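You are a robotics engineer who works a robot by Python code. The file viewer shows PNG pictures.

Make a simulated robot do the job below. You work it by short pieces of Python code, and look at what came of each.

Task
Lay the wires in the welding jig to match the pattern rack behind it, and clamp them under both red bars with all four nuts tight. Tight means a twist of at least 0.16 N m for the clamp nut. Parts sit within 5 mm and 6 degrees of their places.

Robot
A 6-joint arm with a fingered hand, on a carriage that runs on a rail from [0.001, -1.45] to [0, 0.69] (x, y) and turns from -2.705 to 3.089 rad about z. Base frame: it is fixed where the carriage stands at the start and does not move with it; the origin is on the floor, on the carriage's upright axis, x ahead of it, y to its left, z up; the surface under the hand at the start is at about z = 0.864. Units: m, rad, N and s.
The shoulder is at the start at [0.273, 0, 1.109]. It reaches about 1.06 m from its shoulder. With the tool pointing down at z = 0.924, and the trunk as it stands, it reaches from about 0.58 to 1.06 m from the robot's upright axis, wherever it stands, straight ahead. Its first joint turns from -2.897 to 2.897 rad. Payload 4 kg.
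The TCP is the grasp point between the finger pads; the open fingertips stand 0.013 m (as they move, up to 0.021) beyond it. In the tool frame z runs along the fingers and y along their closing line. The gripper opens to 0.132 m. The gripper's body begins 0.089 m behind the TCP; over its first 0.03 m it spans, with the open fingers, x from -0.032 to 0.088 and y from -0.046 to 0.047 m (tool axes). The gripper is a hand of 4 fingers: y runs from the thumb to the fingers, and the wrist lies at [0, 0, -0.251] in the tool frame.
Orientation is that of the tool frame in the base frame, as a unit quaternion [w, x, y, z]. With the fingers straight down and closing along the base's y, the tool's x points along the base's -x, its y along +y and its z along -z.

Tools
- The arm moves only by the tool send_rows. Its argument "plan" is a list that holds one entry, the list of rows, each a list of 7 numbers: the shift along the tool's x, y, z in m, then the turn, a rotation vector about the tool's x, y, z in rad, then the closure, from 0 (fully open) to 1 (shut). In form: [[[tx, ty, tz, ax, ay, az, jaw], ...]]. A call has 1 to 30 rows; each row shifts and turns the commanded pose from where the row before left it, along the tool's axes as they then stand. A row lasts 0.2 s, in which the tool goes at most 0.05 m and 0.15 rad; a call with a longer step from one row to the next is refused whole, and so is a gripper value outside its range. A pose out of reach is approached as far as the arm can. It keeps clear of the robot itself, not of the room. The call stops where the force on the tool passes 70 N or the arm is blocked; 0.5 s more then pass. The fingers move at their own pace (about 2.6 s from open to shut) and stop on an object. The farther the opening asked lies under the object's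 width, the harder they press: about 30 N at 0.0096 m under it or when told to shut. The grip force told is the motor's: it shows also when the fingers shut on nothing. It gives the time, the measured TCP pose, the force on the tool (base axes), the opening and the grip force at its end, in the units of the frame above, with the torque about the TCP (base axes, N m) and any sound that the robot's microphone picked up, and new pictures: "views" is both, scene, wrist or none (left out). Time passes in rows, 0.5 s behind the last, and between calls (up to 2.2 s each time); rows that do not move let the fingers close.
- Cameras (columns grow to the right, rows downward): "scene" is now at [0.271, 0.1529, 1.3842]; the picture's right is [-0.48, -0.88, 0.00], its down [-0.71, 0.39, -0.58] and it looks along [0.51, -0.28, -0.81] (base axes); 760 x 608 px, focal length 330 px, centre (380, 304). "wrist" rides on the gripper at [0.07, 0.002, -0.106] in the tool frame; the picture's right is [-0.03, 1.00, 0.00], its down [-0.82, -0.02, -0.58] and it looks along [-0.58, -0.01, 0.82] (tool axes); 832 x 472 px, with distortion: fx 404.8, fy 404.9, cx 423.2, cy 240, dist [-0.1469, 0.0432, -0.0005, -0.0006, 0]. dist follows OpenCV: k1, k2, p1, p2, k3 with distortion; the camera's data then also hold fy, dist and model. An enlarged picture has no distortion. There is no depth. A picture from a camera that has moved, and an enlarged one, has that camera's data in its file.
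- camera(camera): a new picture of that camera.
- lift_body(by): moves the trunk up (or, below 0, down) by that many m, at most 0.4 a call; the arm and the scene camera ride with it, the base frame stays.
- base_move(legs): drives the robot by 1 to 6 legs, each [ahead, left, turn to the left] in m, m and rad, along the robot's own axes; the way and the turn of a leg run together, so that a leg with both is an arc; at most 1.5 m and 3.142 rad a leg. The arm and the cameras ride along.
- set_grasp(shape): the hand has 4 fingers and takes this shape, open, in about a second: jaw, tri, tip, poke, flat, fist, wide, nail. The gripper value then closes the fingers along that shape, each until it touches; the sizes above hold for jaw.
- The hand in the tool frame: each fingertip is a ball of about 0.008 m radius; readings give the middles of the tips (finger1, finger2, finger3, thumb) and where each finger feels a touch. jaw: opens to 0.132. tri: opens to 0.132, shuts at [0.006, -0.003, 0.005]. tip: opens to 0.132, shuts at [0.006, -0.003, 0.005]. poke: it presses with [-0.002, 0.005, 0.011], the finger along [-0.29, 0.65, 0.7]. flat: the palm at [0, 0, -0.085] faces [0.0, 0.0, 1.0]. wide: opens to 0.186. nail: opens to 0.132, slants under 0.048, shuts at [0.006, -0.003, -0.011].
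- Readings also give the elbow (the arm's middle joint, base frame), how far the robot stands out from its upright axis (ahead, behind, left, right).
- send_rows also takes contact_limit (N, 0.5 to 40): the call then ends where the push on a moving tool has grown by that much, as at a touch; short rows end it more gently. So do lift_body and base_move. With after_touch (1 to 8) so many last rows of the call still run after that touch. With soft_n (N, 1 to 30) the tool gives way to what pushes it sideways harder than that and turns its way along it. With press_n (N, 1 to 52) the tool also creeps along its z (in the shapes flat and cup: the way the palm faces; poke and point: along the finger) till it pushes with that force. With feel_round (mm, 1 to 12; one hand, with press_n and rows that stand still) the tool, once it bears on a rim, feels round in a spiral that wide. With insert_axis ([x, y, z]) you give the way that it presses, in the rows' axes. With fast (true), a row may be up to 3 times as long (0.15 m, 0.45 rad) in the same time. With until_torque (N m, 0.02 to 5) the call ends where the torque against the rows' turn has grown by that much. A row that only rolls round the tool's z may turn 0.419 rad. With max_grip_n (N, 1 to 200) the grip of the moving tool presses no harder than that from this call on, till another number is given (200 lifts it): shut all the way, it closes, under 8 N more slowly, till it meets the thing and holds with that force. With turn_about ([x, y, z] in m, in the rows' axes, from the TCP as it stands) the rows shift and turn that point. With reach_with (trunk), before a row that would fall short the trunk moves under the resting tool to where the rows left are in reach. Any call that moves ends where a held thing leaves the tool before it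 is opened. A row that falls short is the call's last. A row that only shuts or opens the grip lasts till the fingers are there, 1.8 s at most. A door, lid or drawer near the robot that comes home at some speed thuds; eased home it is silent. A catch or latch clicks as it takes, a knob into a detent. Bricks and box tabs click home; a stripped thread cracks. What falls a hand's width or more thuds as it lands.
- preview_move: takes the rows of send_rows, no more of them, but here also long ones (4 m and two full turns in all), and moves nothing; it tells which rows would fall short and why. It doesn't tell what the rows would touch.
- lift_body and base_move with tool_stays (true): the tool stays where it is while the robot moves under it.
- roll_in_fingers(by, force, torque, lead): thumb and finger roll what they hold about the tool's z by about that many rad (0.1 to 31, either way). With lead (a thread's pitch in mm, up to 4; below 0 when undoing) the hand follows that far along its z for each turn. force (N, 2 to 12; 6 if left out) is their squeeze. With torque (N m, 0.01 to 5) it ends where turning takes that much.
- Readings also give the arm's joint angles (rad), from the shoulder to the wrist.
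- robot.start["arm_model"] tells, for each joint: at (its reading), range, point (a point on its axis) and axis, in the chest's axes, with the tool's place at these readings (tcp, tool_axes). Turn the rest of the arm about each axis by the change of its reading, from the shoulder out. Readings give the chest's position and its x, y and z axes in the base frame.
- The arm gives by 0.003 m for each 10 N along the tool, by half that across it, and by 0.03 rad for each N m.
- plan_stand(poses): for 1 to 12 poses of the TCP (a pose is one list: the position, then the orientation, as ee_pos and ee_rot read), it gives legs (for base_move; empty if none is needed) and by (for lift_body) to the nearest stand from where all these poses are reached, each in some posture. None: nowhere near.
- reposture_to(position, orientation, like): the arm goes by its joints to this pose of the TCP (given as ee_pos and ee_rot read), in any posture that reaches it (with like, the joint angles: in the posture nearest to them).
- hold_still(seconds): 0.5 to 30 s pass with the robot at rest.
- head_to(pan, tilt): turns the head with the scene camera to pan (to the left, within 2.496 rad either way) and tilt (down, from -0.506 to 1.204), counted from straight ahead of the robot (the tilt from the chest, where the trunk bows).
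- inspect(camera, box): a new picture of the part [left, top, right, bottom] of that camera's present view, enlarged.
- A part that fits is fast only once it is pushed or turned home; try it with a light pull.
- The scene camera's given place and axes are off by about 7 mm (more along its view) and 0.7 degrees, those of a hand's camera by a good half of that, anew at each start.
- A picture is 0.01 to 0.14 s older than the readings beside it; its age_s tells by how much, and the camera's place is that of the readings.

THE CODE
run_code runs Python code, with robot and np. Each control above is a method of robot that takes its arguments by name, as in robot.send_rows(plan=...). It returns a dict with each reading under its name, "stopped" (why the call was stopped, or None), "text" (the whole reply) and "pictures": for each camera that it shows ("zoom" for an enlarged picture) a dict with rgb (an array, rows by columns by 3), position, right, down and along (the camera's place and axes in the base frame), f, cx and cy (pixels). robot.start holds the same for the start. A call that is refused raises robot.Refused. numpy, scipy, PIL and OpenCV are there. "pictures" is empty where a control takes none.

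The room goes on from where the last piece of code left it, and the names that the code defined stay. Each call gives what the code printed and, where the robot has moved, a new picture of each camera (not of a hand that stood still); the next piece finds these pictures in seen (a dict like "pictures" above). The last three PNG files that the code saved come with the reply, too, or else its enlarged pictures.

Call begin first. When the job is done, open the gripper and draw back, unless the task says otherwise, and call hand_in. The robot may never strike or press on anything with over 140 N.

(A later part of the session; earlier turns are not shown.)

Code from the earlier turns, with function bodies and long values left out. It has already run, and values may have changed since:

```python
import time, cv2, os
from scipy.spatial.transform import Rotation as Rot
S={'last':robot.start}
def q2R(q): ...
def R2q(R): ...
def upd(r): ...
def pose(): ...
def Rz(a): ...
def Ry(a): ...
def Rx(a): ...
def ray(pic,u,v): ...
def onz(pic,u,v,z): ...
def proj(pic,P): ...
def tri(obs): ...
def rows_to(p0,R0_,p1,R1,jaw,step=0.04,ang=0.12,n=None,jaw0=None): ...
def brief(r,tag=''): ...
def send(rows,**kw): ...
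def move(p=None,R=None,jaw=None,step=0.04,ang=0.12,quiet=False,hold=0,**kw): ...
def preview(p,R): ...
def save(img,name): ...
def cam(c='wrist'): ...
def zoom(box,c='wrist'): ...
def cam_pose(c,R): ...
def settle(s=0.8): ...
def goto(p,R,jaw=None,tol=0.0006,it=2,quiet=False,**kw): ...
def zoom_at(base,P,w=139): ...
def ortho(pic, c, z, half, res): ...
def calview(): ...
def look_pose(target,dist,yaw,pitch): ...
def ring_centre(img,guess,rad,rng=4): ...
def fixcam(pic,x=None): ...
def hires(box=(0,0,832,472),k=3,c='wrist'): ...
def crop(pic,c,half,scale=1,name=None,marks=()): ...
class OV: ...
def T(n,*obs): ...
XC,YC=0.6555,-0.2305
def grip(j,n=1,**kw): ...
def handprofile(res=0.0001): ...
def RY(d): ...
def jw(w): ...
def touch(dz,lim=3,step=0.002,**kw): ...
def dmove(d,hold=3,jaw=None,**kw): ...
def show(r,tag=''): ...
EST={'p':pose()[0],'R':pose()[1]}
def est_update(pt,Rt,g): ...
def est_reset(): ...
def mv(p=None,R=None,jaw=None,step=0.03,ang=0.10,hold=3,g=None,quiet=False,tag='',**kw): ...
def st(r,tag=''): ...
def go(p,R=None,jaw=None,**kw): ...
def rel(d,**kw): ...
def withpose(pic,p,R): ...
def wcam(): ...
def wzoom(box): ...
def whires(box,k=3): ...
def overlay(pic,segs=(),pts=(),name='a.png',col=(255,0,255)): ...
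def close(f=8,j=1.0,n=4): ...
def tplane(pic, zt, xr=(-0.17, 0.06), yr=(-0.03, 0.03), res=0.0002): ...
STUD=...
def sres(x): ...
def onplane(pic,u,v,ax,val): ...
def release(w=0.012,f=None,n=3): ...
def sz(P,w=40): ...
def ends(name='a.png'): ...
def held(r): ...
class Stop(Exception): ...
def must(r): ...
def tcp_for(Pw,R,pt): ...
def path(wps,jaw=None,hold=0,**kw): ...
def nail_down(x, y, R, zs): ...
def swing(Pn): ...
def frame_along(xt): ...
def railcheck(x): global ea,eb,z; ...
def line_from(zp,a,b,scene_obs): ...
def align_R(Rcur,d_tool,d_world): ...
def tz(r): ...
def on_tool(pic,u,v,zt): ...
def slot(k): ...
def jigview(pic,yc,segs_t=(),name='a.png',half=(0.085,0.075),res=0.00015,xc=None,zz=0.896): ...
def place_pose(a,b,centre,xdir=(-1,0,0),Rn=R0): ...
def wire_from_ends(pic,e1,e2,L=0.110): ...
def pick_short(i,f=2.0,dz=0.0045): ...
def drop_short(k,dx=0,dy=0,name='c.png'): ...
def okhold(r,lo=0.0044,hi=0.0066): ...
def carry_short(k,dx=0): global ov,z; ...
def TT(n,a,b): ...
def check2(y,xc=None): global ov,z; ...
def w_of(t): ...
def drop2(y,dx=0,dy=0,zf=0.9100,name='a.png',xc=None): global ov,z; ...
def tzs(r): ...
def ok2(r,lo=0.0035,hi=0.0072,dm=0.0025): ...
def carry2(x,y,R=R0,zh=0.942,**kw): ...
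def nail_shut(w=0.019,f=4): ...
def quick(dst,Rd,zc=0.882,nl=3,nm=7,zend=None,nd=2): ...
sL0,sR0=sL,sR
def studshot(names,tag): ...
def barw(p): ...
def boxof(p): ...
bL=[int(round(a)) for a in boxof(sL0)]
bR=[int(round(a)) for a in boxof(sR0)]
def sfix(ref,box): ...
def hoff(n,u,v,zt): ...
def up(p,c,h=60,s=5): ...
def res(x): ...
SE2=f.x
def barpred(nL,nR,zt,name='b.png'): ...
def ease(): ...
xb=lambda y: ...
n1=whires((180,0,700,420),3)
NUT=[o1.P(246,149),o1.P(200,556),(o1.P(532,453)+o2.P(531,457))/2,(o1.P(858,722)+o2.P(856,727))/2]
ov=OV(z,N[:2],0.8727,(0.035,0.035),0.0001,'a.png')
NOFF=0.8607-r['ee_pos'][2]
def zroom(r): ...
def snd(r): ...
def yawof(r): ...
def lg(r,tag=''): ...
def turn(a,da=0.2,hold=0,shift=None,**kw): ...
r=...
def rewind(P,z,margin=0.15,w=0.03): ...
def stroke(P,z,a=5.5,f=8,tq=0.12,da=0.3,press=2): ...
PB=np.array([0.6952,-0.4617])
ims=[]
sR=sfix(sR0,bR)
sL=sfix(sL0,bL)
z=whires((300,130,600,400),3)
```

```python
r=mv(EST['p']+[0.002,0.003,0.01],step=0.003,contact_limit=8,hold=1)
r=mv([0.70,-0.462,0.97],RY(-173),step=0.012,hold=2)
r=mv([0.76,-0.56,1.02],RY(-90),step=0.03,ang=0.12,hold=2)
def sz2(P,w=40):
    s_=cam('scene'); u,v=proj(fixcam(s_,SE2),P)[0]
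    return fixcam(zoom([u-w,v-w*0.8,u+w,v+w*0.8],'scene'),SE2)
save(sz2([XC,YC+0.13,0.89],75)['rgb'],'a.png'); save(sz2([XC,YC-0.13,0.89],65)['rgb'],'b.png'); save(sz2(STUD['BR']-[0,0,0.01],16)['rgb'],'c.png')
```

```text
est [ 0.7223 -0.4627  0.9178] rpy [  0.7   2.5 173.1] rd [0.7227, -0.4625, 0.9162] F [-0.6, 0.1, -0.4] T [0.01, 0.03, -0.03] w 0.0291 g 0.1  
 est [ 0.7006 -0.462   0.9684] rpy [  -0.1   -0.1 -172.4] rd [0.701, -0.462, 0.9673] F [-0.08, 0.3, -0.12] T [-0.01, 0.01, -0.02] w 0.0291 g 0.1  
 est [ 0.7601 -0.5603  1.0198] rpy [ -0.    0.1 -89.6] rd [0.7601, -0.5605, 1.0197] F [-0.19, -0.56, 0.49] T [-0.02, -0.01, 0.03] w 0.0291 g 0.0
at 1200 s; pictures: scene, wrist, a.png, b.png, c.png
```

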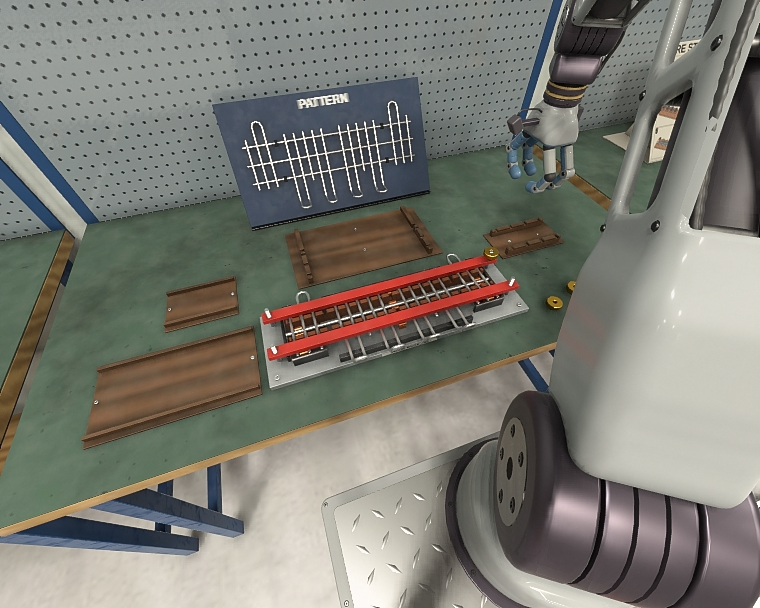

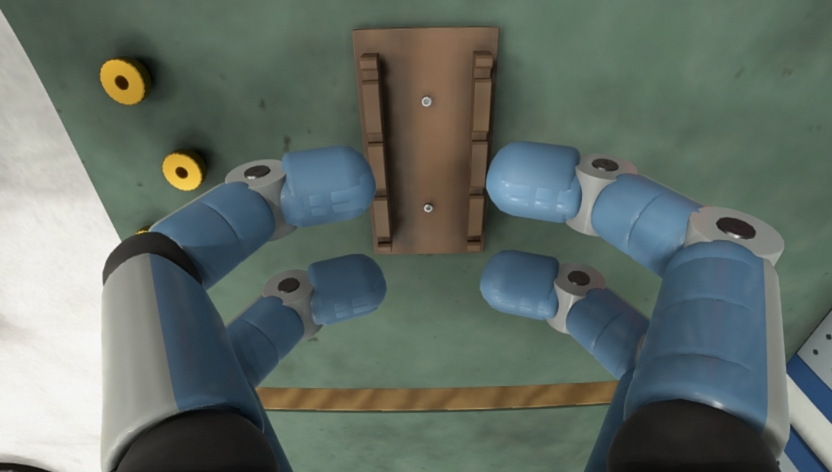

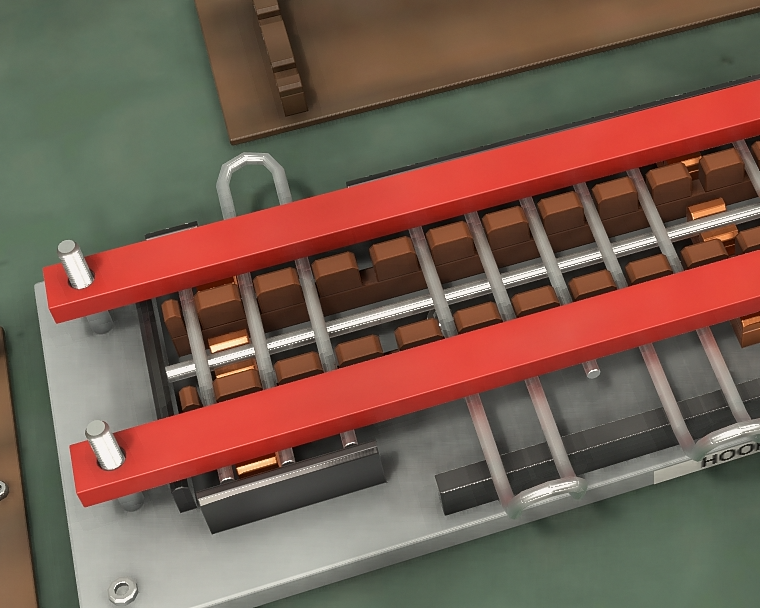

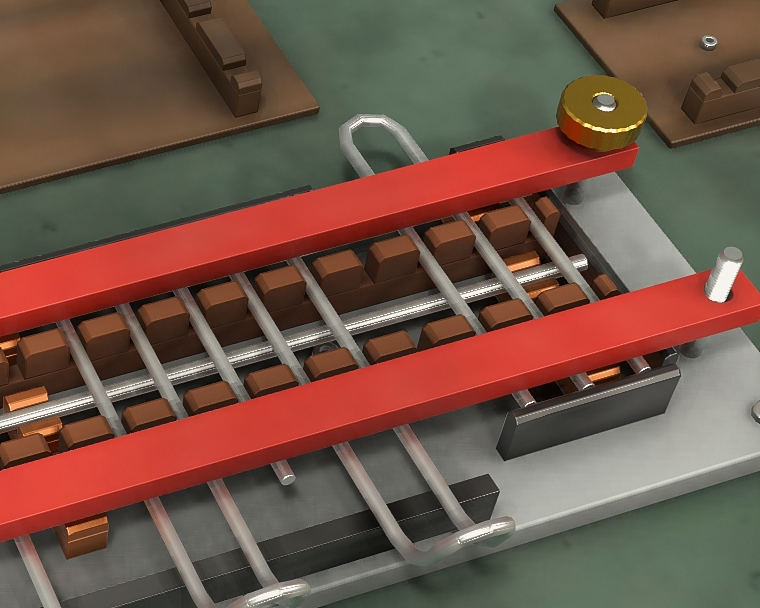

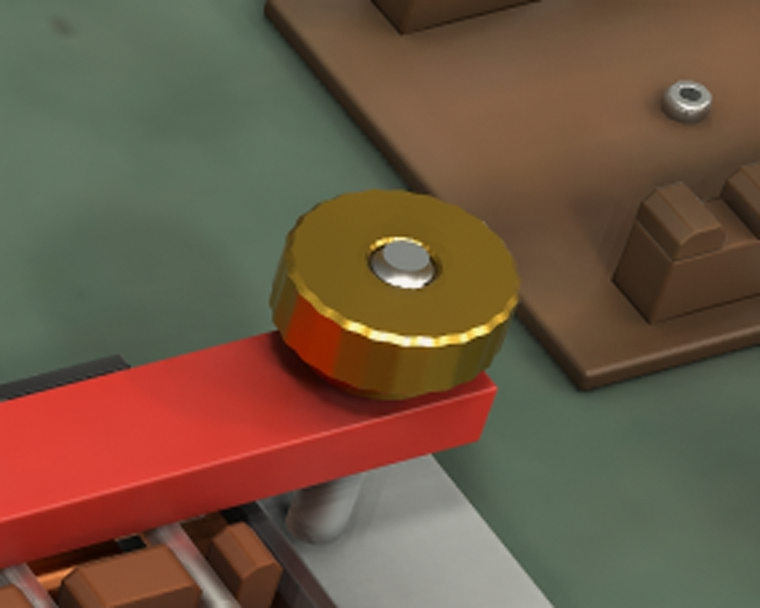

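```python
def picknut(N,yaw=-90):
    global ov
    R=RY(yaw)
    must(mv([N[0],N[1],0.95],R,jaw=jw(0.03),step=0.025,ang=0.12,hold=0,quiet=True))
    r=must(go([N[0],N[1],0.89],R,step=0.012,quiet=True))
    z=whires((330,100,530,300),3); ov=OV(z,N[:2],0.8767,(0.025,0.025),0.0001,'a.png')
    im=ov.im.astype(int); m=((im[...,0]-im[...,2])>45).astype(np.uint8)
    return r
for i in (1,2,3):
    # correct for the true top height (0.8767): parallax toward the camera of the first view
    c=np.array(n1['position']); NUT[i]=c+(NUT[i]-c)*(c[2]-0.8767)/(c[2]-NUT[i][2])
print(np.round(NUT,4))
r=picknut(NUT[1])
```

```text
[[ 0.6452 -0.5492  0.873 ]
 [ 0.5643 -0.5391  0.8767]
 [ 0.5841 -0.6042  0.8767]
 [ 0.5312 -0.6682  0.8767]]
at 1204 s; pictures: scene, wrist, a.png
```

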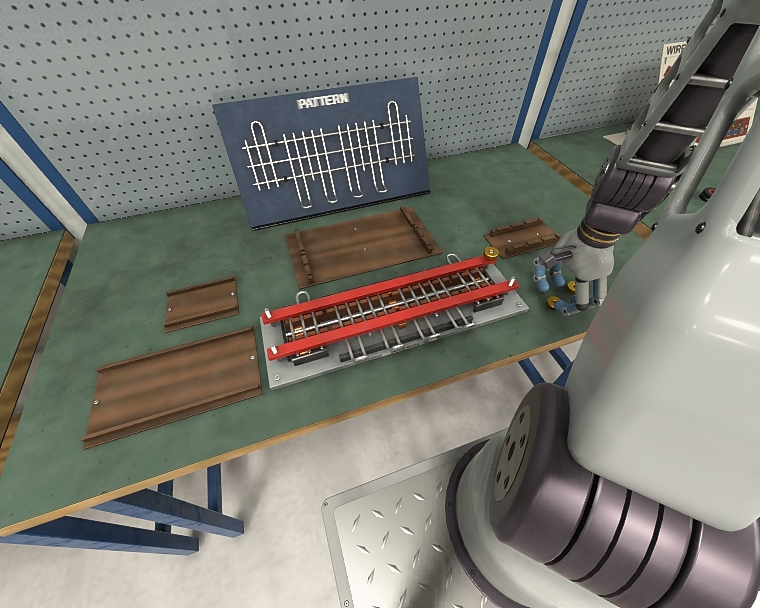

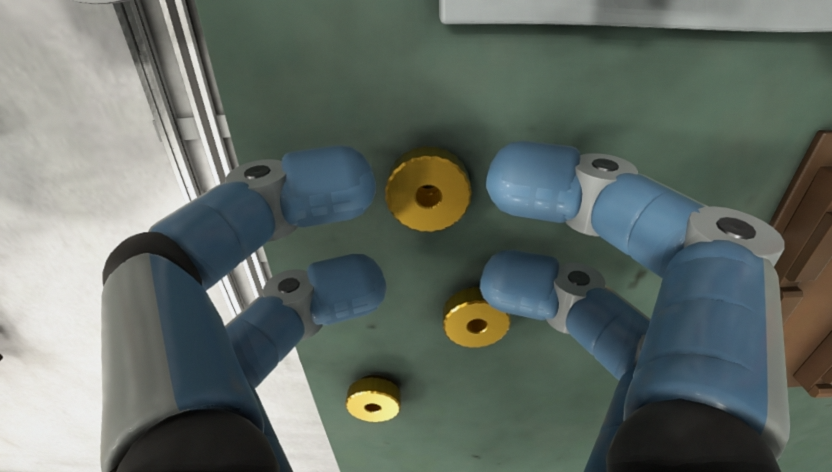

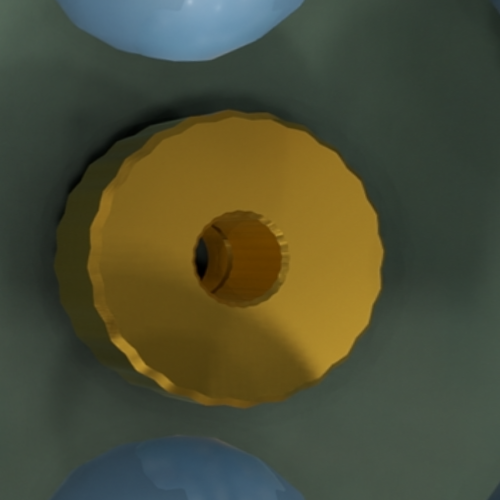

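```python
def grabnut(x,y,yaw=-90):
    global NOFF
    r=must(mv([x,y,0.868],RY(yaw),step=0.006,contact_limit=3,g=0.1,hold=0,quiet=True))
    r=must(mv([x,y,0.8600],RY(yaw),step=0.002,contact_limit=3,g=0.1,hold=2,quiet=True))
    r=send([[0,0,0,0,0,0,1.0]]*5,max_grip_n=8); lg(r,'grip'); print(r['fingertips'],r['touch'])
    NOFF=0.8607-r['ee_pos'][2]
    r=must(mv([x,y,0.90],RY(yaw),step=0.008,hold=0,quiet=True)); lg(r,'lift')
    r=must(mv([x,y,0.97],RY(yaw),step=0.018,hold=0,quiet=True))
    return r
def tostud(n,yaw):
    global z
    P=STUD[n]
    must(mv([(P[0]+EST['p'][0])/2+0.03,(P[1]+EST['p'][1])/2,0.975],RY((yaw-90)/2),step=0.03,ang=0.12,hold=0,quiet=True))
    must(mv([P[0],P[1],0.975],RY(yaw),step=0.03,ang=0.12,hold=0,quiet=True))
    r=go([P[0],P[1],0.965],RY(yaw),step=0.01,quiet=True); lg(r,'hover')
    z=whires((330,80,530,330),4); save(overlay(z,pts=[P,P-[0,0,0.0188],EST['p']+[0,0,NOFF+0.016]],name=None),'a.png')
    return r
r=grabnut(NUT[1][0],NUT[1][1]+0.0008)
r=tostud('BL',98)
```

```text
grip p [0.5647, -0.539, 0.8599] j7 -0.791 F [0.02, 0.22, 0.26] T [0.01, 0.02, 0.0] w 0.0013 g 7.7 tz [-0.0113  4.    ] ['stops so far: 1, the hardest at 78 N']
[[0.0176, 0.0095, -0.0114], [-0.0182, 0.0052, -0.0106], [-0.0181, -0.01, -0.0114], [0.0182, -0.0075, -0.0112]] [[0.014, 0.0048, -0.012], [-0.014, 0.0027, -0.0104], [-0.0133, -0.0066, -0.012], [0.0151, -0.0072, -0.0108]]
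lift p [0.5643, -0.5399, 0.8992] j7 -0.792 F [-0.3, -0.1, -0.6] T [0.0, -0.03, 0.01] w 0.0007 g 8.3 tz [-0.0116  4.    ] ['stops so far: 1, the hardest at 78 N']
hover p [0.6957, 0.002, 0.9659] j7 -2.751 F [0.21, 0.07, -0.99] T [0.0, 0.01, 0.01] w 0.0011 g 8.5 tz [-0.0113  4.    ] ['stops so far: 1, the hardest at 78 N']
at 1220 s; pictures: scene, wrist, a.png
```

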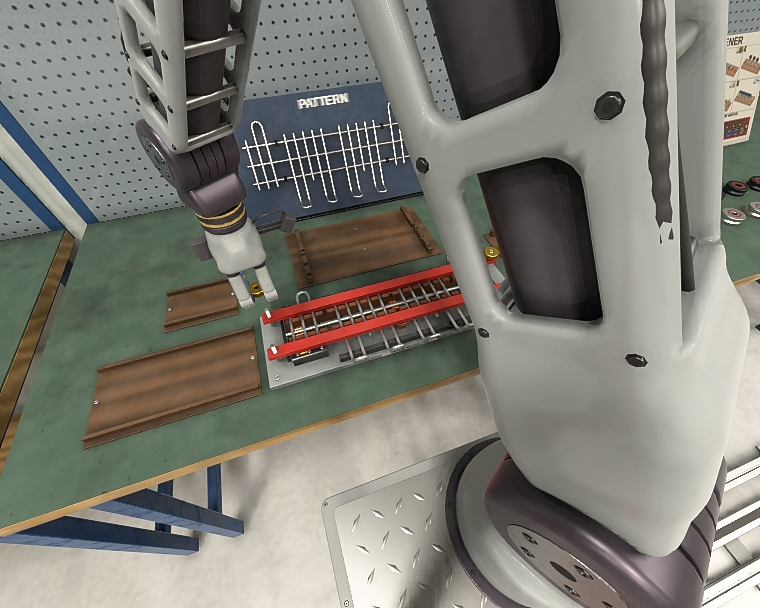

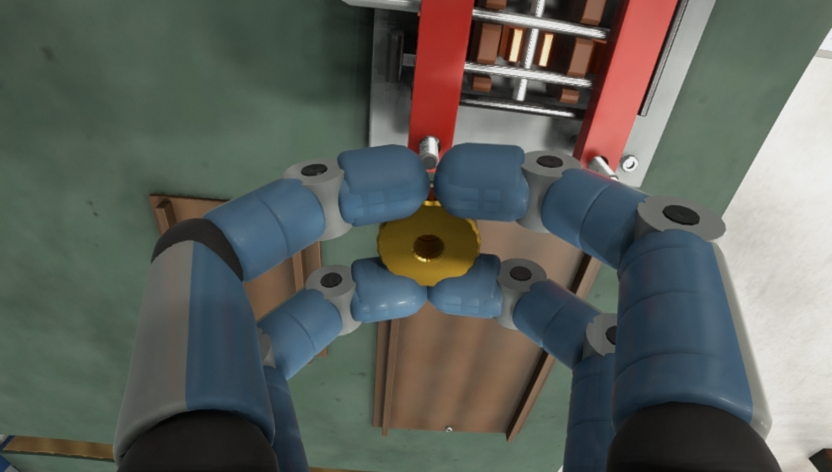

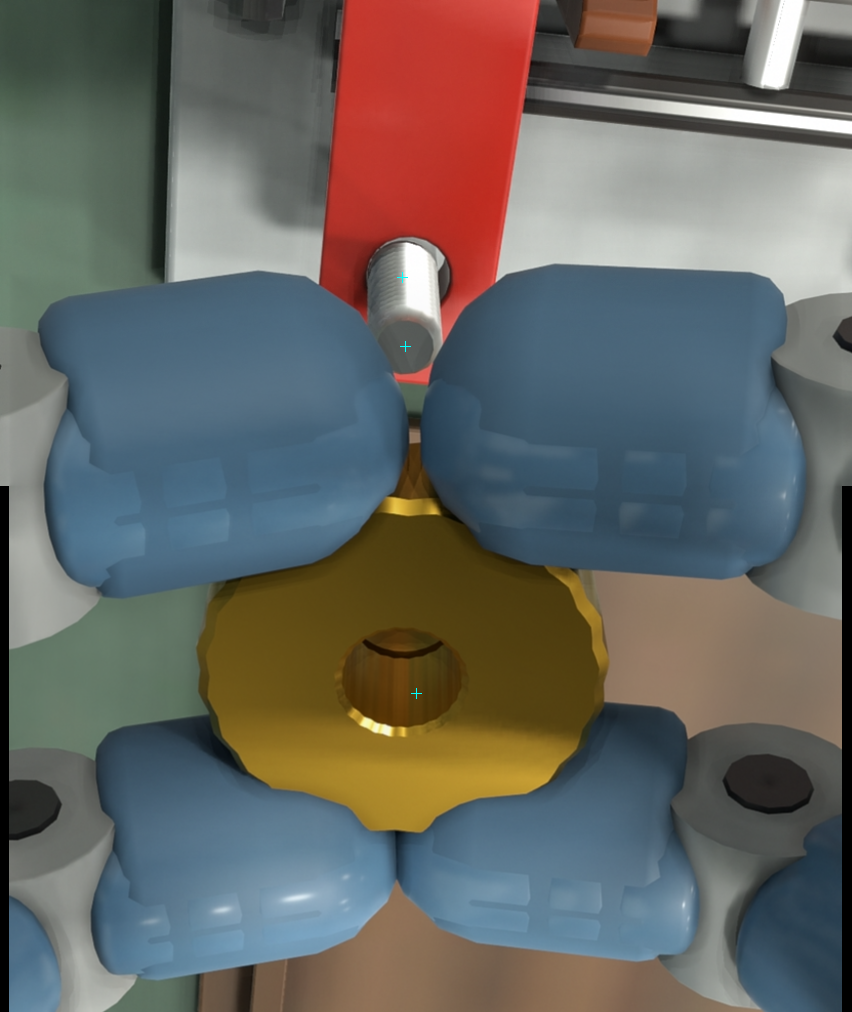

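```python
def snd(r):
    ks=('t:','ee_','contact_force','mean force','wrist_torque','gripper_width','grasp_force','shape','fingertips','touch','joint','elbow','trunk','robot x','stands out','chest','head pan','stops so far')
    return [l for l in r['text'].split('\n') if not l.startswith(ks)]
def insert(xy,yaw):
    xy=np.array(xy,float); R=RY(yaw)
    zt=0.9218-NOFF
    r=go([*xy,zt+0.005],R,step=0.008,quiet=True)
    for i in range(5):
        r=mv([*xy,zt-0.016],R,step=0.0009,contact_limit=3,hold=0,g=0,quiet=True)
        r=settle(0.6); lg(r,'in %.1f mm'%((zt-r['ee_pos'][2])*1000))
        if zt-r['ee_pos'][2]>0.0115: return xy,True
        F=np.array(r['mean force'])
        if F[2]>1.0 and zt-r['ee_pos'][2]<0.001 and np.hypot(*F[:2])<1: return xy,False
        xy=xy+np.clip(F[:2]*0.0003,-0.0007,0.0007)
    return xy,False
xy,ok=insert(STUD['BL'][:2]+0.001*RY(98)[:2,1],98); print(xy,ok)
z=whires((330,130,530,330),4); save(z['rgb'],'a.png')
sL=sfix(sL0,bL); save(sL['rgb'],'b.png')
```

```text
est [0.6943 0.0014 0.9087] rpy [-0.1  0.2 98. ] rd [0.6943, 0.0014, 0.9087] F [0.6, 3.7, -1.1] T [-0.05, 0.01, -0.03] w 0.001 g 7.9 {'touch': [[0.0141, 0.0046, -0.012], [-0.0152, 0.0026, -0.011], [-0.0138, -0.0068, -0.0125], [0.0135, -0.0061, -0.011]]} stopped in row 23: the force on the tool changed by as much as was asked; the commanded pose now lies on the row's line, as far along as the tool got
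in 12.4 mm p [0.6945, 0.0014, 0.9086] j7 -2.747 F [-1.18, 4.45, -1.3] T [-0.04, -0.04, 0.0] w 0.001 g 8.1 tz [-0.0118  4.    ] 
[0.6942 0.0019] True
at 1229 s; pictures: scene, wrist, a.png, b.png
```

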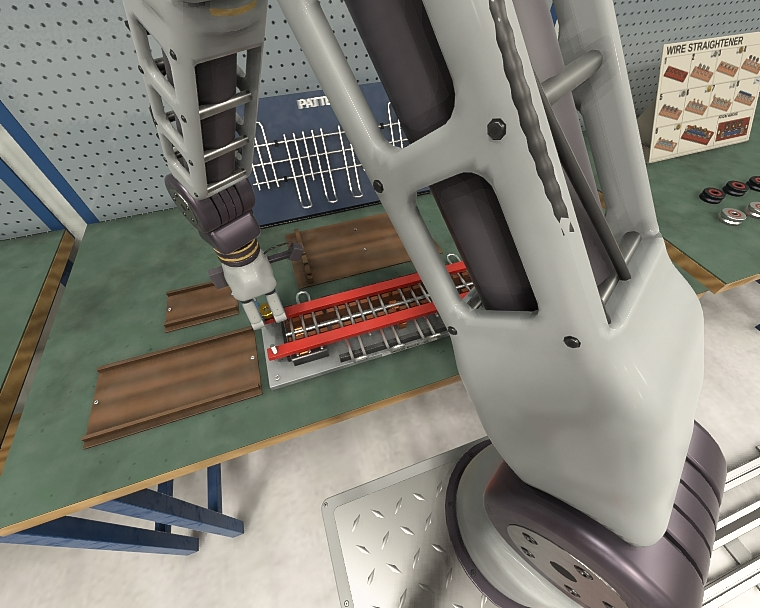

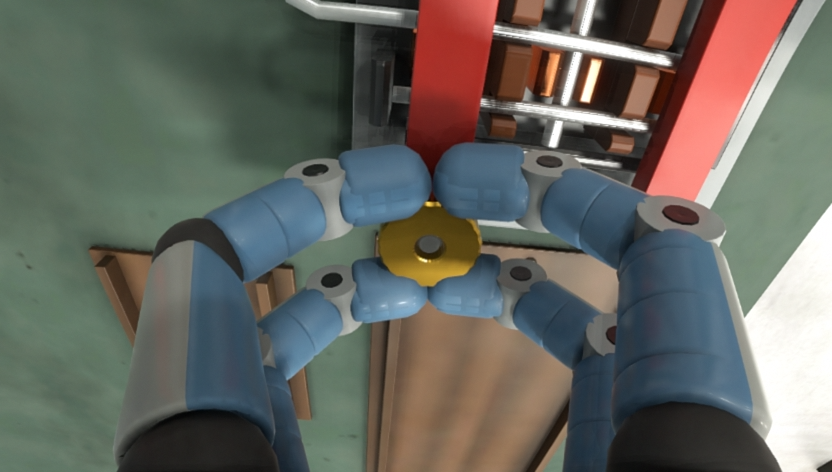

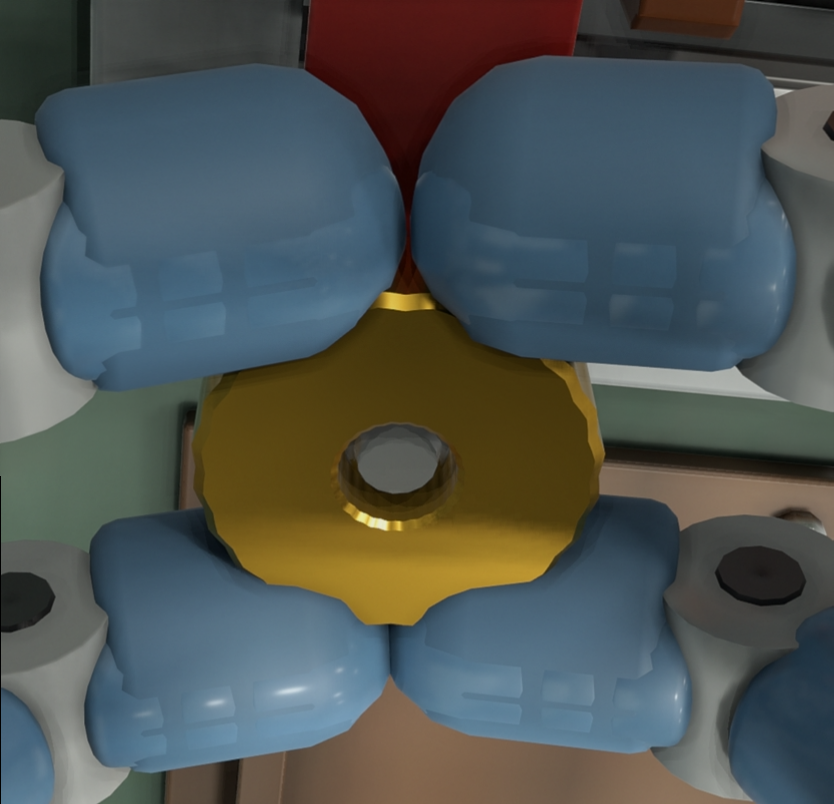

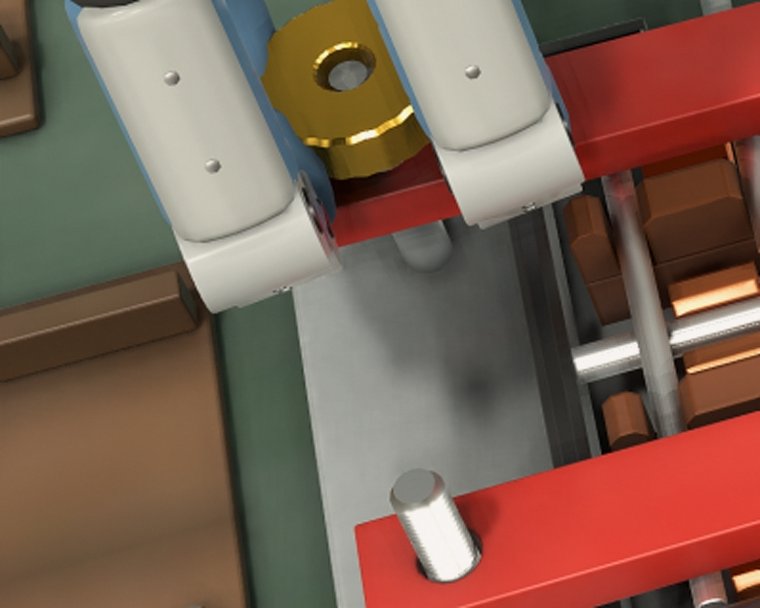

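```python
def rewind(P,z,margin=0.15,w=0.03,zr=0.914):
    r=send([[0,0,0,0,0,0,jw(w)]]*3); est_reset(); yw=yawof(r)
    r=must(mv([P[0],P[1],zr],RY(yw),step=0.004,hold=1,g=0,quiet=True,contact_limit=8))
    if r['ee_pos'][2]<zr-0.002 or 'touch' in r: raise Stop('not clear')
    r=must(turn(zroom(r)[1]+margin,da=0.35,hold=1,contact_limit=8))
    est_reset(); yw=yawof(r)
    r=must(mv([P[0],P[1],z],RY(yw),step=0.003,hold=2,g=0,quiet=True,contact_limit=5))
    return r
def stroke(P,z,a=5.5,f=8,tq=0.12,da=0.25):
    r=rewind(P,z)
    r=send([[0,0,0,0,0,0,1.0]]*3,max_grip_n=f); lg(r,'grip')
    if r['ee_pos'][2]<0.9035: raise Stop('too low')
    a=min(a,zroom(r)[0]-0.1); j0=r['joint angles'][6]
    r=turn(a,da=da,until_torque=tq,contact_limit=15); lg(r,'turned %.2f'%(r['joint angles'][6]-j0)); est_reset()
    return r
PL=np.array([0.6949,0.0024]); ims=[]
r=turn(0.7,shift=[0.0004,0.0007,0],press_n=2.5,until_torque=0.15); lg(r)
for i in range(2):
    if r['stopped']: break
    r=turn(2.4,press_n=2.5,until_torque=0.15); lg(r)
ims.append(wzoom((380,200,480,300))['rgb'])
t0=r['t']
for zz in (0.9078,0.9066):
    if r['stopped']: break
    r=stroke(PL,zz)
    ims.append(wzoom((380,200,480,300))['rgb'])
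print(r['t']-t0)
save(np.hstack([cv2.resize(i,(416,236)) for i in ims]),'a.png')
```

```text
p [0.6943, 0.0025, 0.9076] j7 -2.063 F [-0.9, 3.7, 3.2] T [-0.01, 0.02, 0.03] w 0.001 g 8.0 tz [-0.0115  4.    ] 
 p [0.6957, 0.001, 0.9064] j7 0.339 F [3.6, 1.9, 2.7] T [-0.02, 0.05, 0.03] w 0.001 g 7.9 tz [-0.0116  4.    ] 
 p [0.6955, 0.0007, 0.9058] j7 2.747 F [-0.8, 1.1, 0.9] T [-0.06, -0.04, 0.03] w 0.0011 g 7.9 tz [-0.0116  4.    ] 
grip p [0.6947, 0.0012, 0.9082] j7 -2.855 F [0.65, 0.94, 0.13] T [-0.04, 0.03, 0.02] w 0.0029 g 8.4 tz [-0.0105  4.    ] 
turned 5.50 p [0.6939, 0.0017, 0.9075] j7 2.642 F [2.8, -1.1, 0.0] T [0.04, 0.0, 0.0] w 0.0015 g 8.2 tz [-0.0104  4.    ] 
grip p [0.6943, 0.0018, 0.905] j7 -2.801 F [0.81, 0.17, 0.13] T [-0.01, -0.01, -0.04] w 0.0027 g 5.5 tz [-0.0112  4.    ] 
turned 5.50 p [0.6948, 0.002, 0.9043] j7 2.7 F [1.1, -0.3, 0.4] T [0.03, 0.04, 0.01] w 0.0019 g 5.9 tz [-0.012  4.   ] 
29.399999999999864
at 1265 s; pictures: scene, wrist, a.png
```

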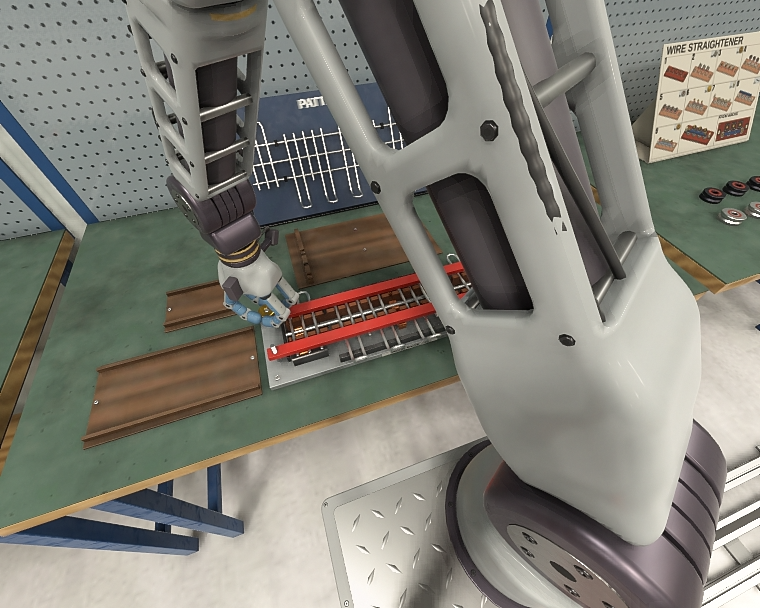

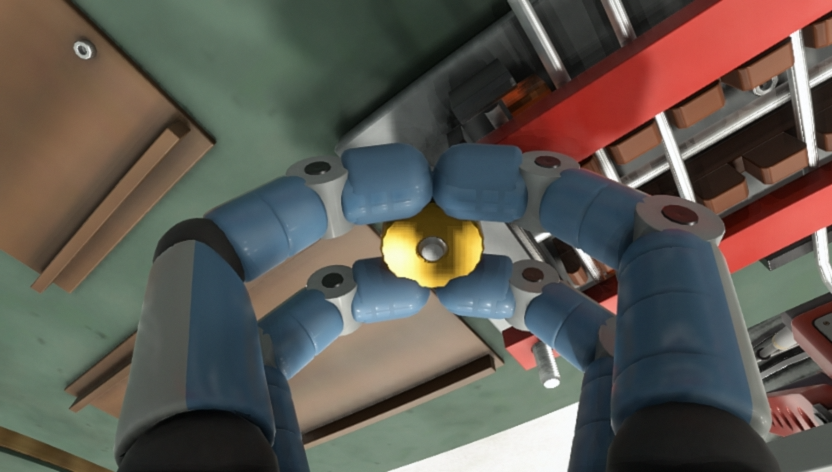

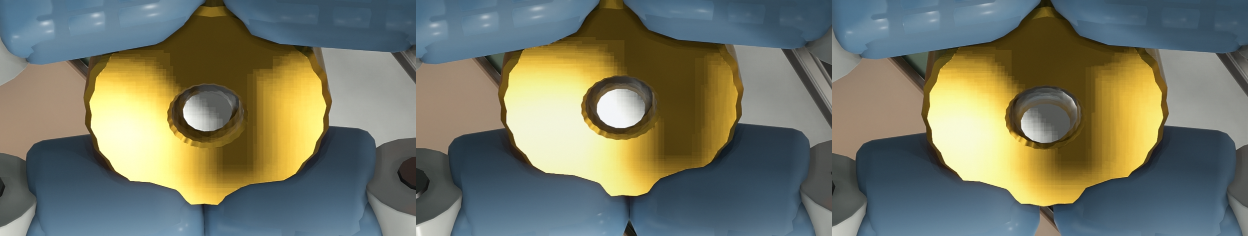

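```python
def leave(zz=0.97):
    r=send([[0,0,0,0,0,0,jw(0.03)]]*3); est_reset()
    return must(mv([EST['p'][0],EST['p'][1],zz],RY(yawof(r)),step=0.012,hold=0,quiet=True))
r=leave(0.975); print(yawof(r),zroom(r))
r=must(mv([0.695,0.08,0.99],RY(-150),ang=0.14,jaw=jw(0.046),hold=0,quiet=True))
r=must(mv([0.695,0.10,0.99],RY(-90),ang=0.14,hold=0,quiet=True))
p,R=look_pose(STUD['BL']-[0,0,0.016],0.23,-90,-0.72); print(p,preview(p,R))
r=go(p,R,step=0.015,ang=0.08,contact_limit=5)
w_=wcam(); u,v=proj(w_,STUD['BL']-[0,0,0.014])[0]; z=wzoom([u-70,v-40,u+70,v+40]); save(z['rgb'],'a.png'); print(z['f'],np.linalg.norm(z['position']-STUD['BL']),z['along'])
```

```text
145.66810788110166 [0.175, -5.585]
[0.6963 0.1031 0.9259] every row is in reach
fingertips at the last pose, as now bent (base frame): [[0.728, 0.124, 0.924], [0.728, 0.097, 0.947], [0.666, 0.097, 0.947], [0.666, 0.125, 0.923]]
 est [0.6964 0.1036 0.9259] rpy [  0.  -41.2 -90.1] rd [0.6967, 0.105, 0.9258] F [0.08, -0.13, 0.18] T [0.03, 0.01, 0.0] w 0.044 g 0.1  
2379.9 0.22912531444059034 [-0.0177 -0.9714 -0.2368]
at 1277 s; pictures: scene, wrist, a.png
```

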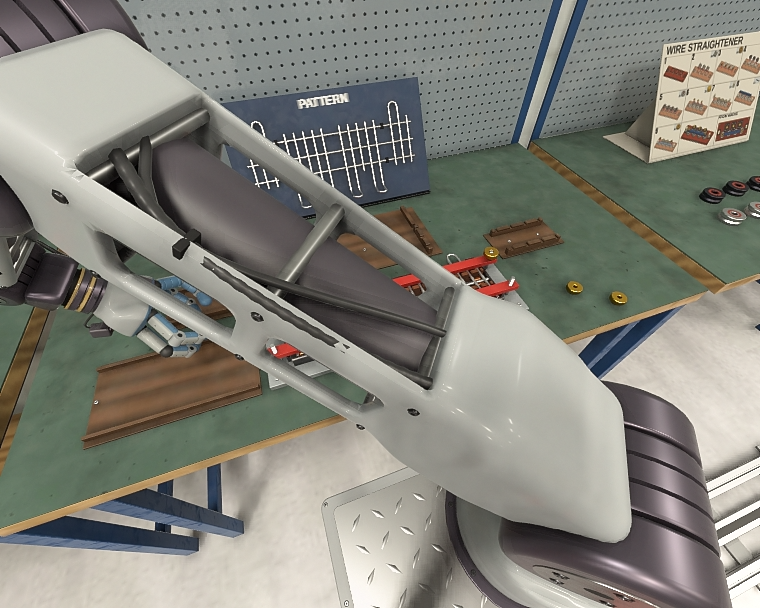

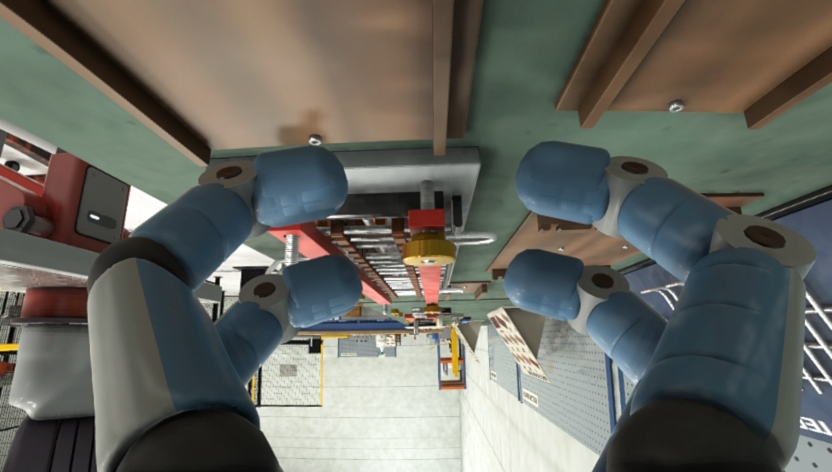

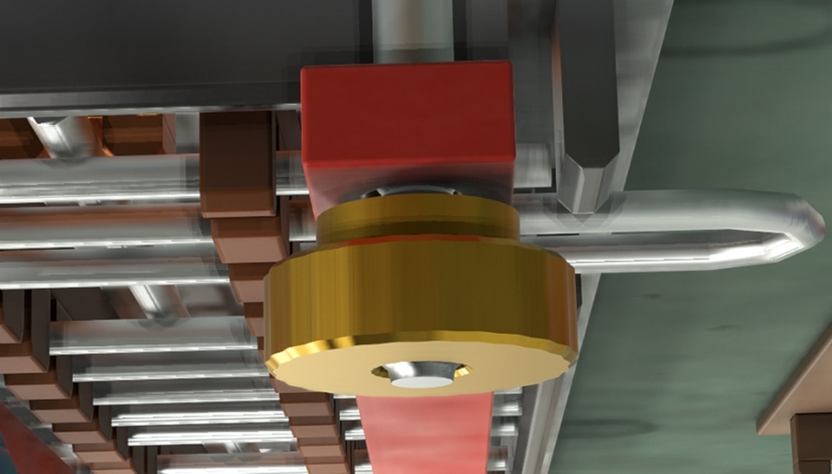

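```python
r=must(mv([0.695,0.10,0.99],RY(-90),step=0.015,ang=0.08,hold=0,quiet=True))
def over(P,yaw0,yaw1,zz=0.975):
    n=max(1,int(np.ceil(abs(yaw1-yaw0)/120)))
    p0=EST['p'].copy(); p1=np.array([P[0],P[1],zz])
    for i in range(1,n+1): must(mv(p0+(p1-p0)*i/n,RY(yaw0+(yaw1-yaw0)*i/n),jaw=jw(0.03),step=0.03,ang=0.14,hold=0,quiet=True))
    return must(go([P[0],P[1],0.93],RY(yaw1),step=0.012,quiet=True))
r=over(PL,-90,98); ims=[]
for zz in (0.906,0.9055):
    r=stroke(PL,zz,tq=0.10)
    ims.append(wzoom((380,200,480,300))['rgb'])
    if r['stopped']: break
save(np.hstack([cv2.resize(i,(416,236)) for i in ims]),'a.png')
```

```text
grip p [0.6957, 0.0024, 0.9061] j7 -2.768 F [-0.07, 0.18, 0.2] T [0.02, 0.04, 0.0] w 0.0043 g 6.4 tz [-0.011  4.   ] 
turned 5.49 p [0.6936, 0.002, 0.9052] j7 2.726 F [-3.6, 0.4, -0.8] T [0.0, 0.02, 0.06] w 0.0024 g 8.5 tz [-0.0097  4.    ] 
grip p [0.6941, 0.0031, 0.9059] j7 -2.882 F [0.26, 0.41, 0.8] T [0.0, -0.01, -0.01] w 0.0031 g 8.0 tz [-0.0088  4.    ] 
turned 3.23 p [0.6955, 0.0021, 0.904] j7 0.351 F [2.0, -1.1, -0.1] T [0.02, 0.02, -0.06] w 0.0009 g 8.1 tz [-0.0112  4.    ] ['stopped in row 15: the torque grew by the amount asked; the commanded pose is now the measured one']
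at 1311 s; pictures: scene, wrist, a.png
```

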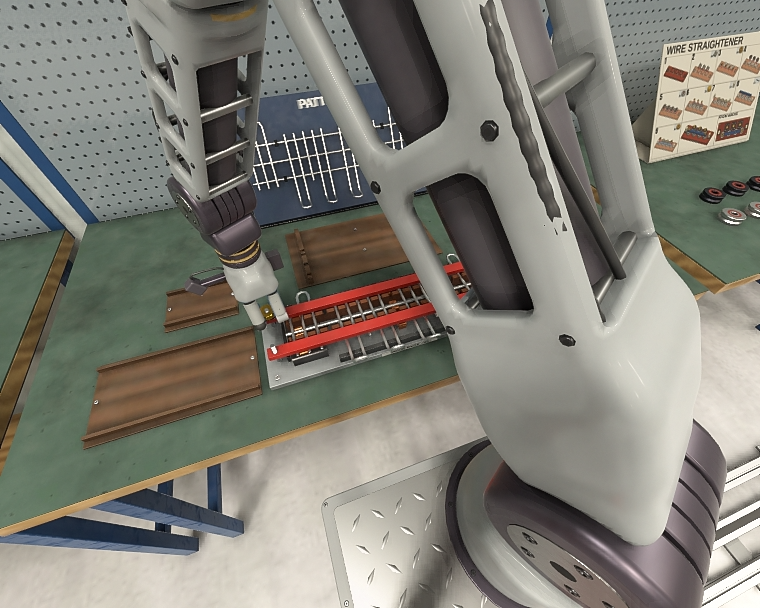

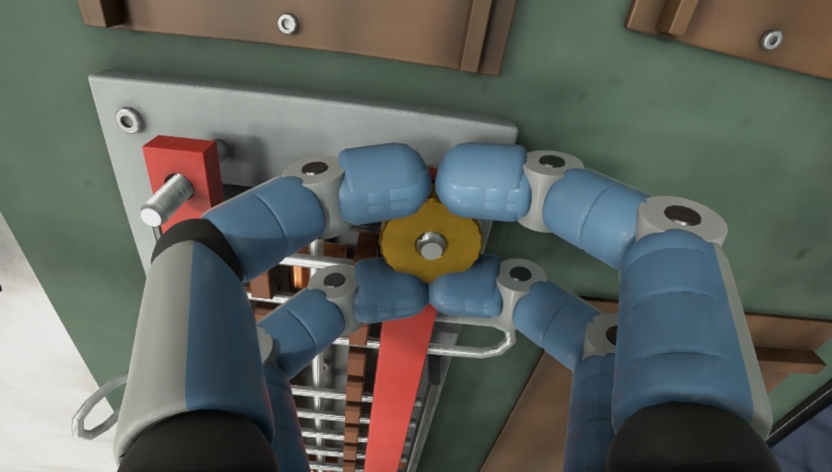

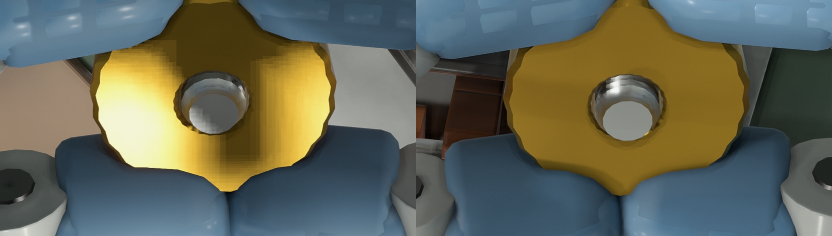

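```python
for i in range(5):
    j0=S['last']['joint angles'][6]
    r=turn(0.3,da=0.05,until_torque=0.12); lg(r,'turned %.2f'%(r['joint angles'][6]-j0))
    if r['stopped']: break
est_reset()
sL=sfix(sL0,bL); save(sL['rgb'],'b.png')
```

```text
turned 0.10 p [0.6954, 0.0018, 0.9039] j7 0.452 F [0.7, -0.2, -1.3] T [0.0, 0.03, 0.07] w 0.001 g 8.2 tz [-0.0111  4.    ] ['stopped in row 4: the torque grew by the amount asked; the commanded pose is now the measured one']
at 1312 s; pictures: scene, wrist, b.png
```

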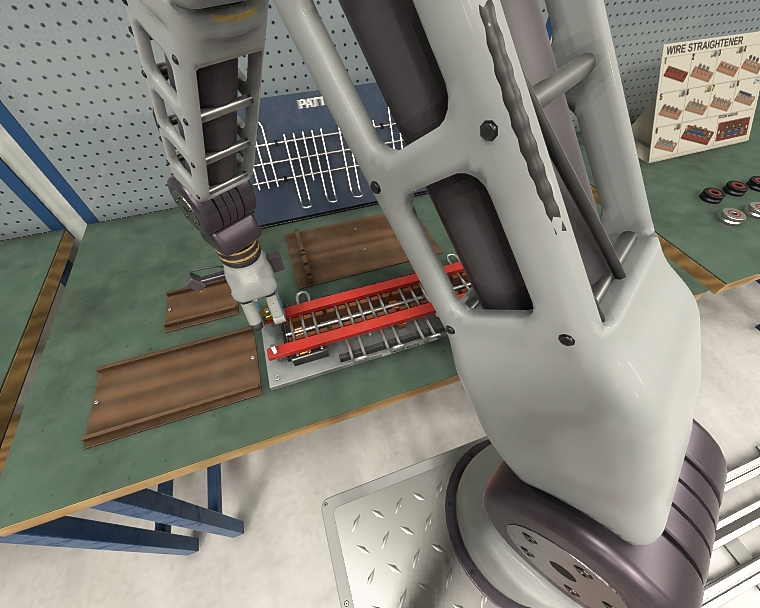

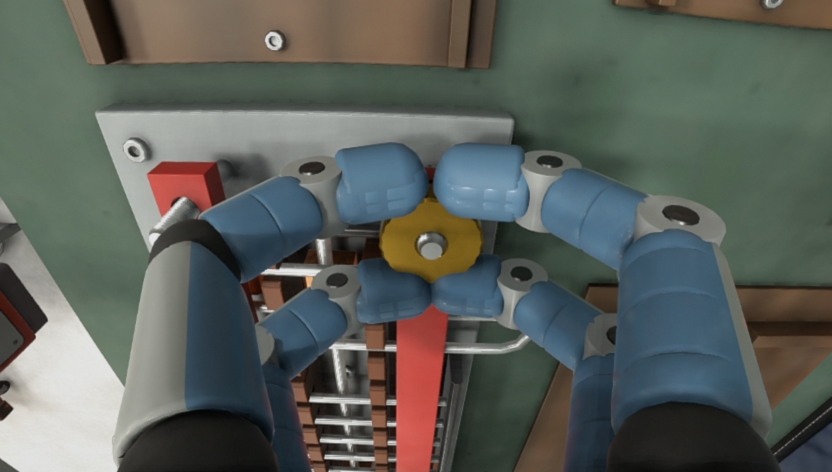

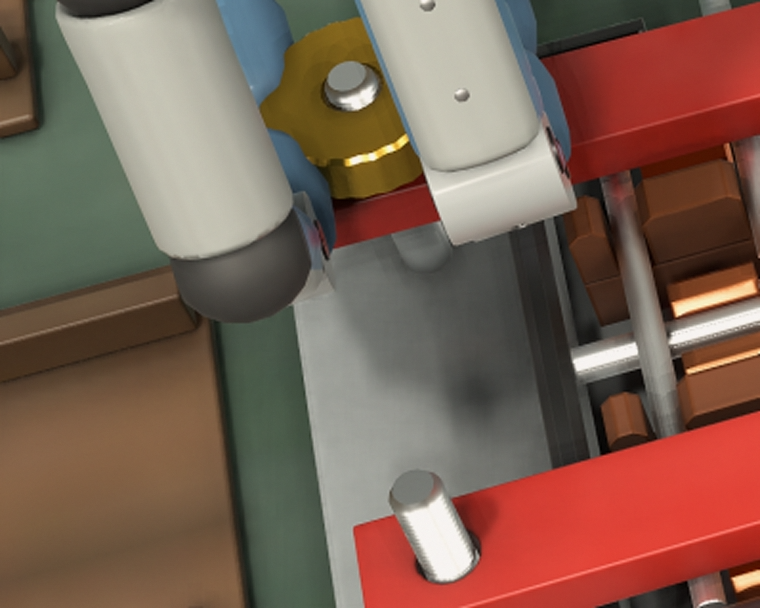

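```python
r=leave(0.975); y0=yawof(r); print(y0)
PB=np.array([0.6953,-0.4615])
r=over(PB,y0,38); ims=[]
for zz in (0.9065,0.9055):
    r=stroke(PB,zz,tq=0.10,da=0.2)
    ims.append(wzoom((380,200,480,300))['rgb'])
    if r['stopped']: break
save(np.hstack([cv2.resize(i,(416,236)) for i in ims]),'a.png')
sR=sfix(sR0,bR); save(sR['rgb'],'b.png')
```

```text
-85.70387399410049
grip p [0.6943, -0.4615, 0.9067] j7 -2.738 F [0.0, 0.42, 0.28] T [-0.01, -0.06, -0.01] w 0.0023 g 8.0 tz [-0.0106  4.    ] 
turned 5.50 p [0.6938, -0.4619, 0.9065] j7 2.758 F [-1.2, -4.1, -0.6] T [-0.02, -0.04, 0.07] w 0.0001 g 7.9 tz [-0.0084  4.    ] 
grip p [0.6963, -0.4623, 0.9032] j7 -2.85 F [-0.07, 0.44, 0.11] T [-0.01, 0.02, 0.03] w 0.0044 g 5.2 tz [-0.0116  4.    ] 
Traceback (most recent call last):
  File "code180", line 5, in <module>
    r=stroke(PB,zz,tq=0.10,da=0.2)
  File "code176", line 12, in stroke
    if r['ee_pos'][2]<0.9035: raise Stop('too low')
                              ^^^^^^^^^^^^^^^^^^^^^
Stop: too low
at 1345 s; pictures: scene, wrist, 2057_zoom.png
```

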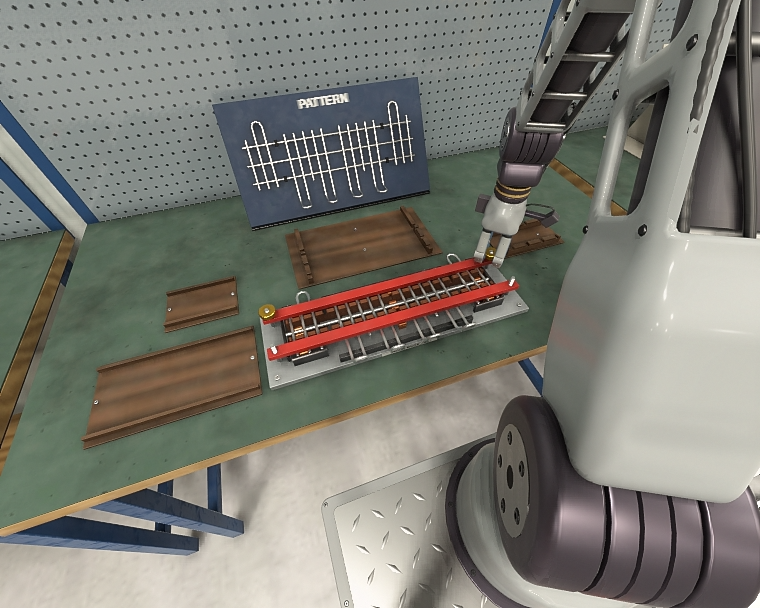

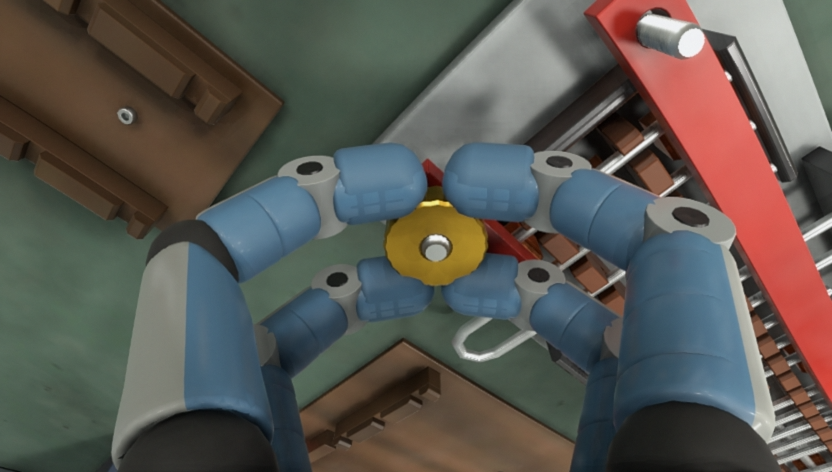

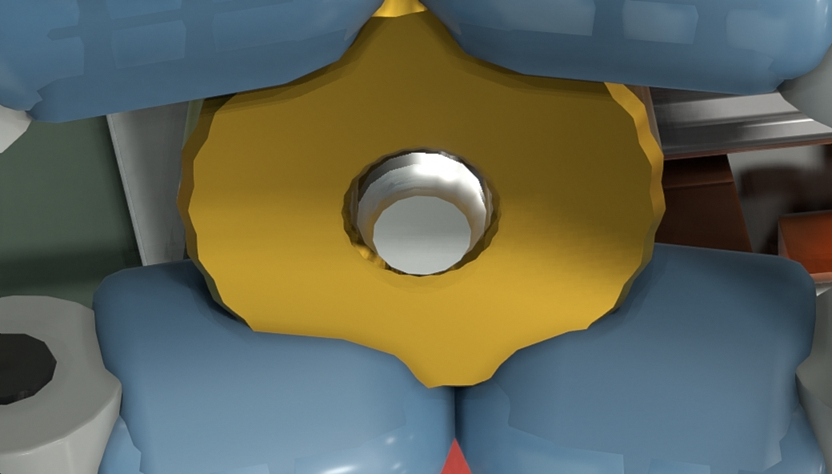

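```python
def stroke(P,z,a=5.5,f=8,tq=0.12,da=0.25):
    r=rewind(P,z)
    r=send([[0,0,0,0,0,0,1.0]]*4,max_grip_n=f); lg(r,'grip')
    if r['ee_pos'][2]<0.9022: raise Stop('too low')
    a=min(a,zroom(r)[0]-0.1); j0=r['joint angles'][6]
    r=turn(a,da=da,until_torque=tq,contact_limit=15); lg(r,'turned %.2f'%(r['joint angles'][6]-j0)); est_reset()
    return r
j0=S['last']['joint angles'][6]
r=turn(4.5,da=0.15,until_torque=0.10,contact_limit=15); lg(r,'turned %.2f'%(r['joint angles'][6]-j0)); est_reset()
zA=wzoom((370,190,490,310)); save(zA['rgb'],'a.png')
sR=sfix(sR0,bR); save(sR['rgb'],'b.png')
```

```text
turned 2.74 p [0.6945, -0.4618, 0.9033] j7 -0.108 F [-2.0, 1.0, -0.5] T [-0.02, -0.01, 0.02] w 0.0008 g 8.4 tz [-0.0119  4.    ] ['stopped in row 20: the torque grew by the amount asked; the commanded pose is now the measured one']
at 1349 s; pictures: scene, wrist, a.png, b.png
```

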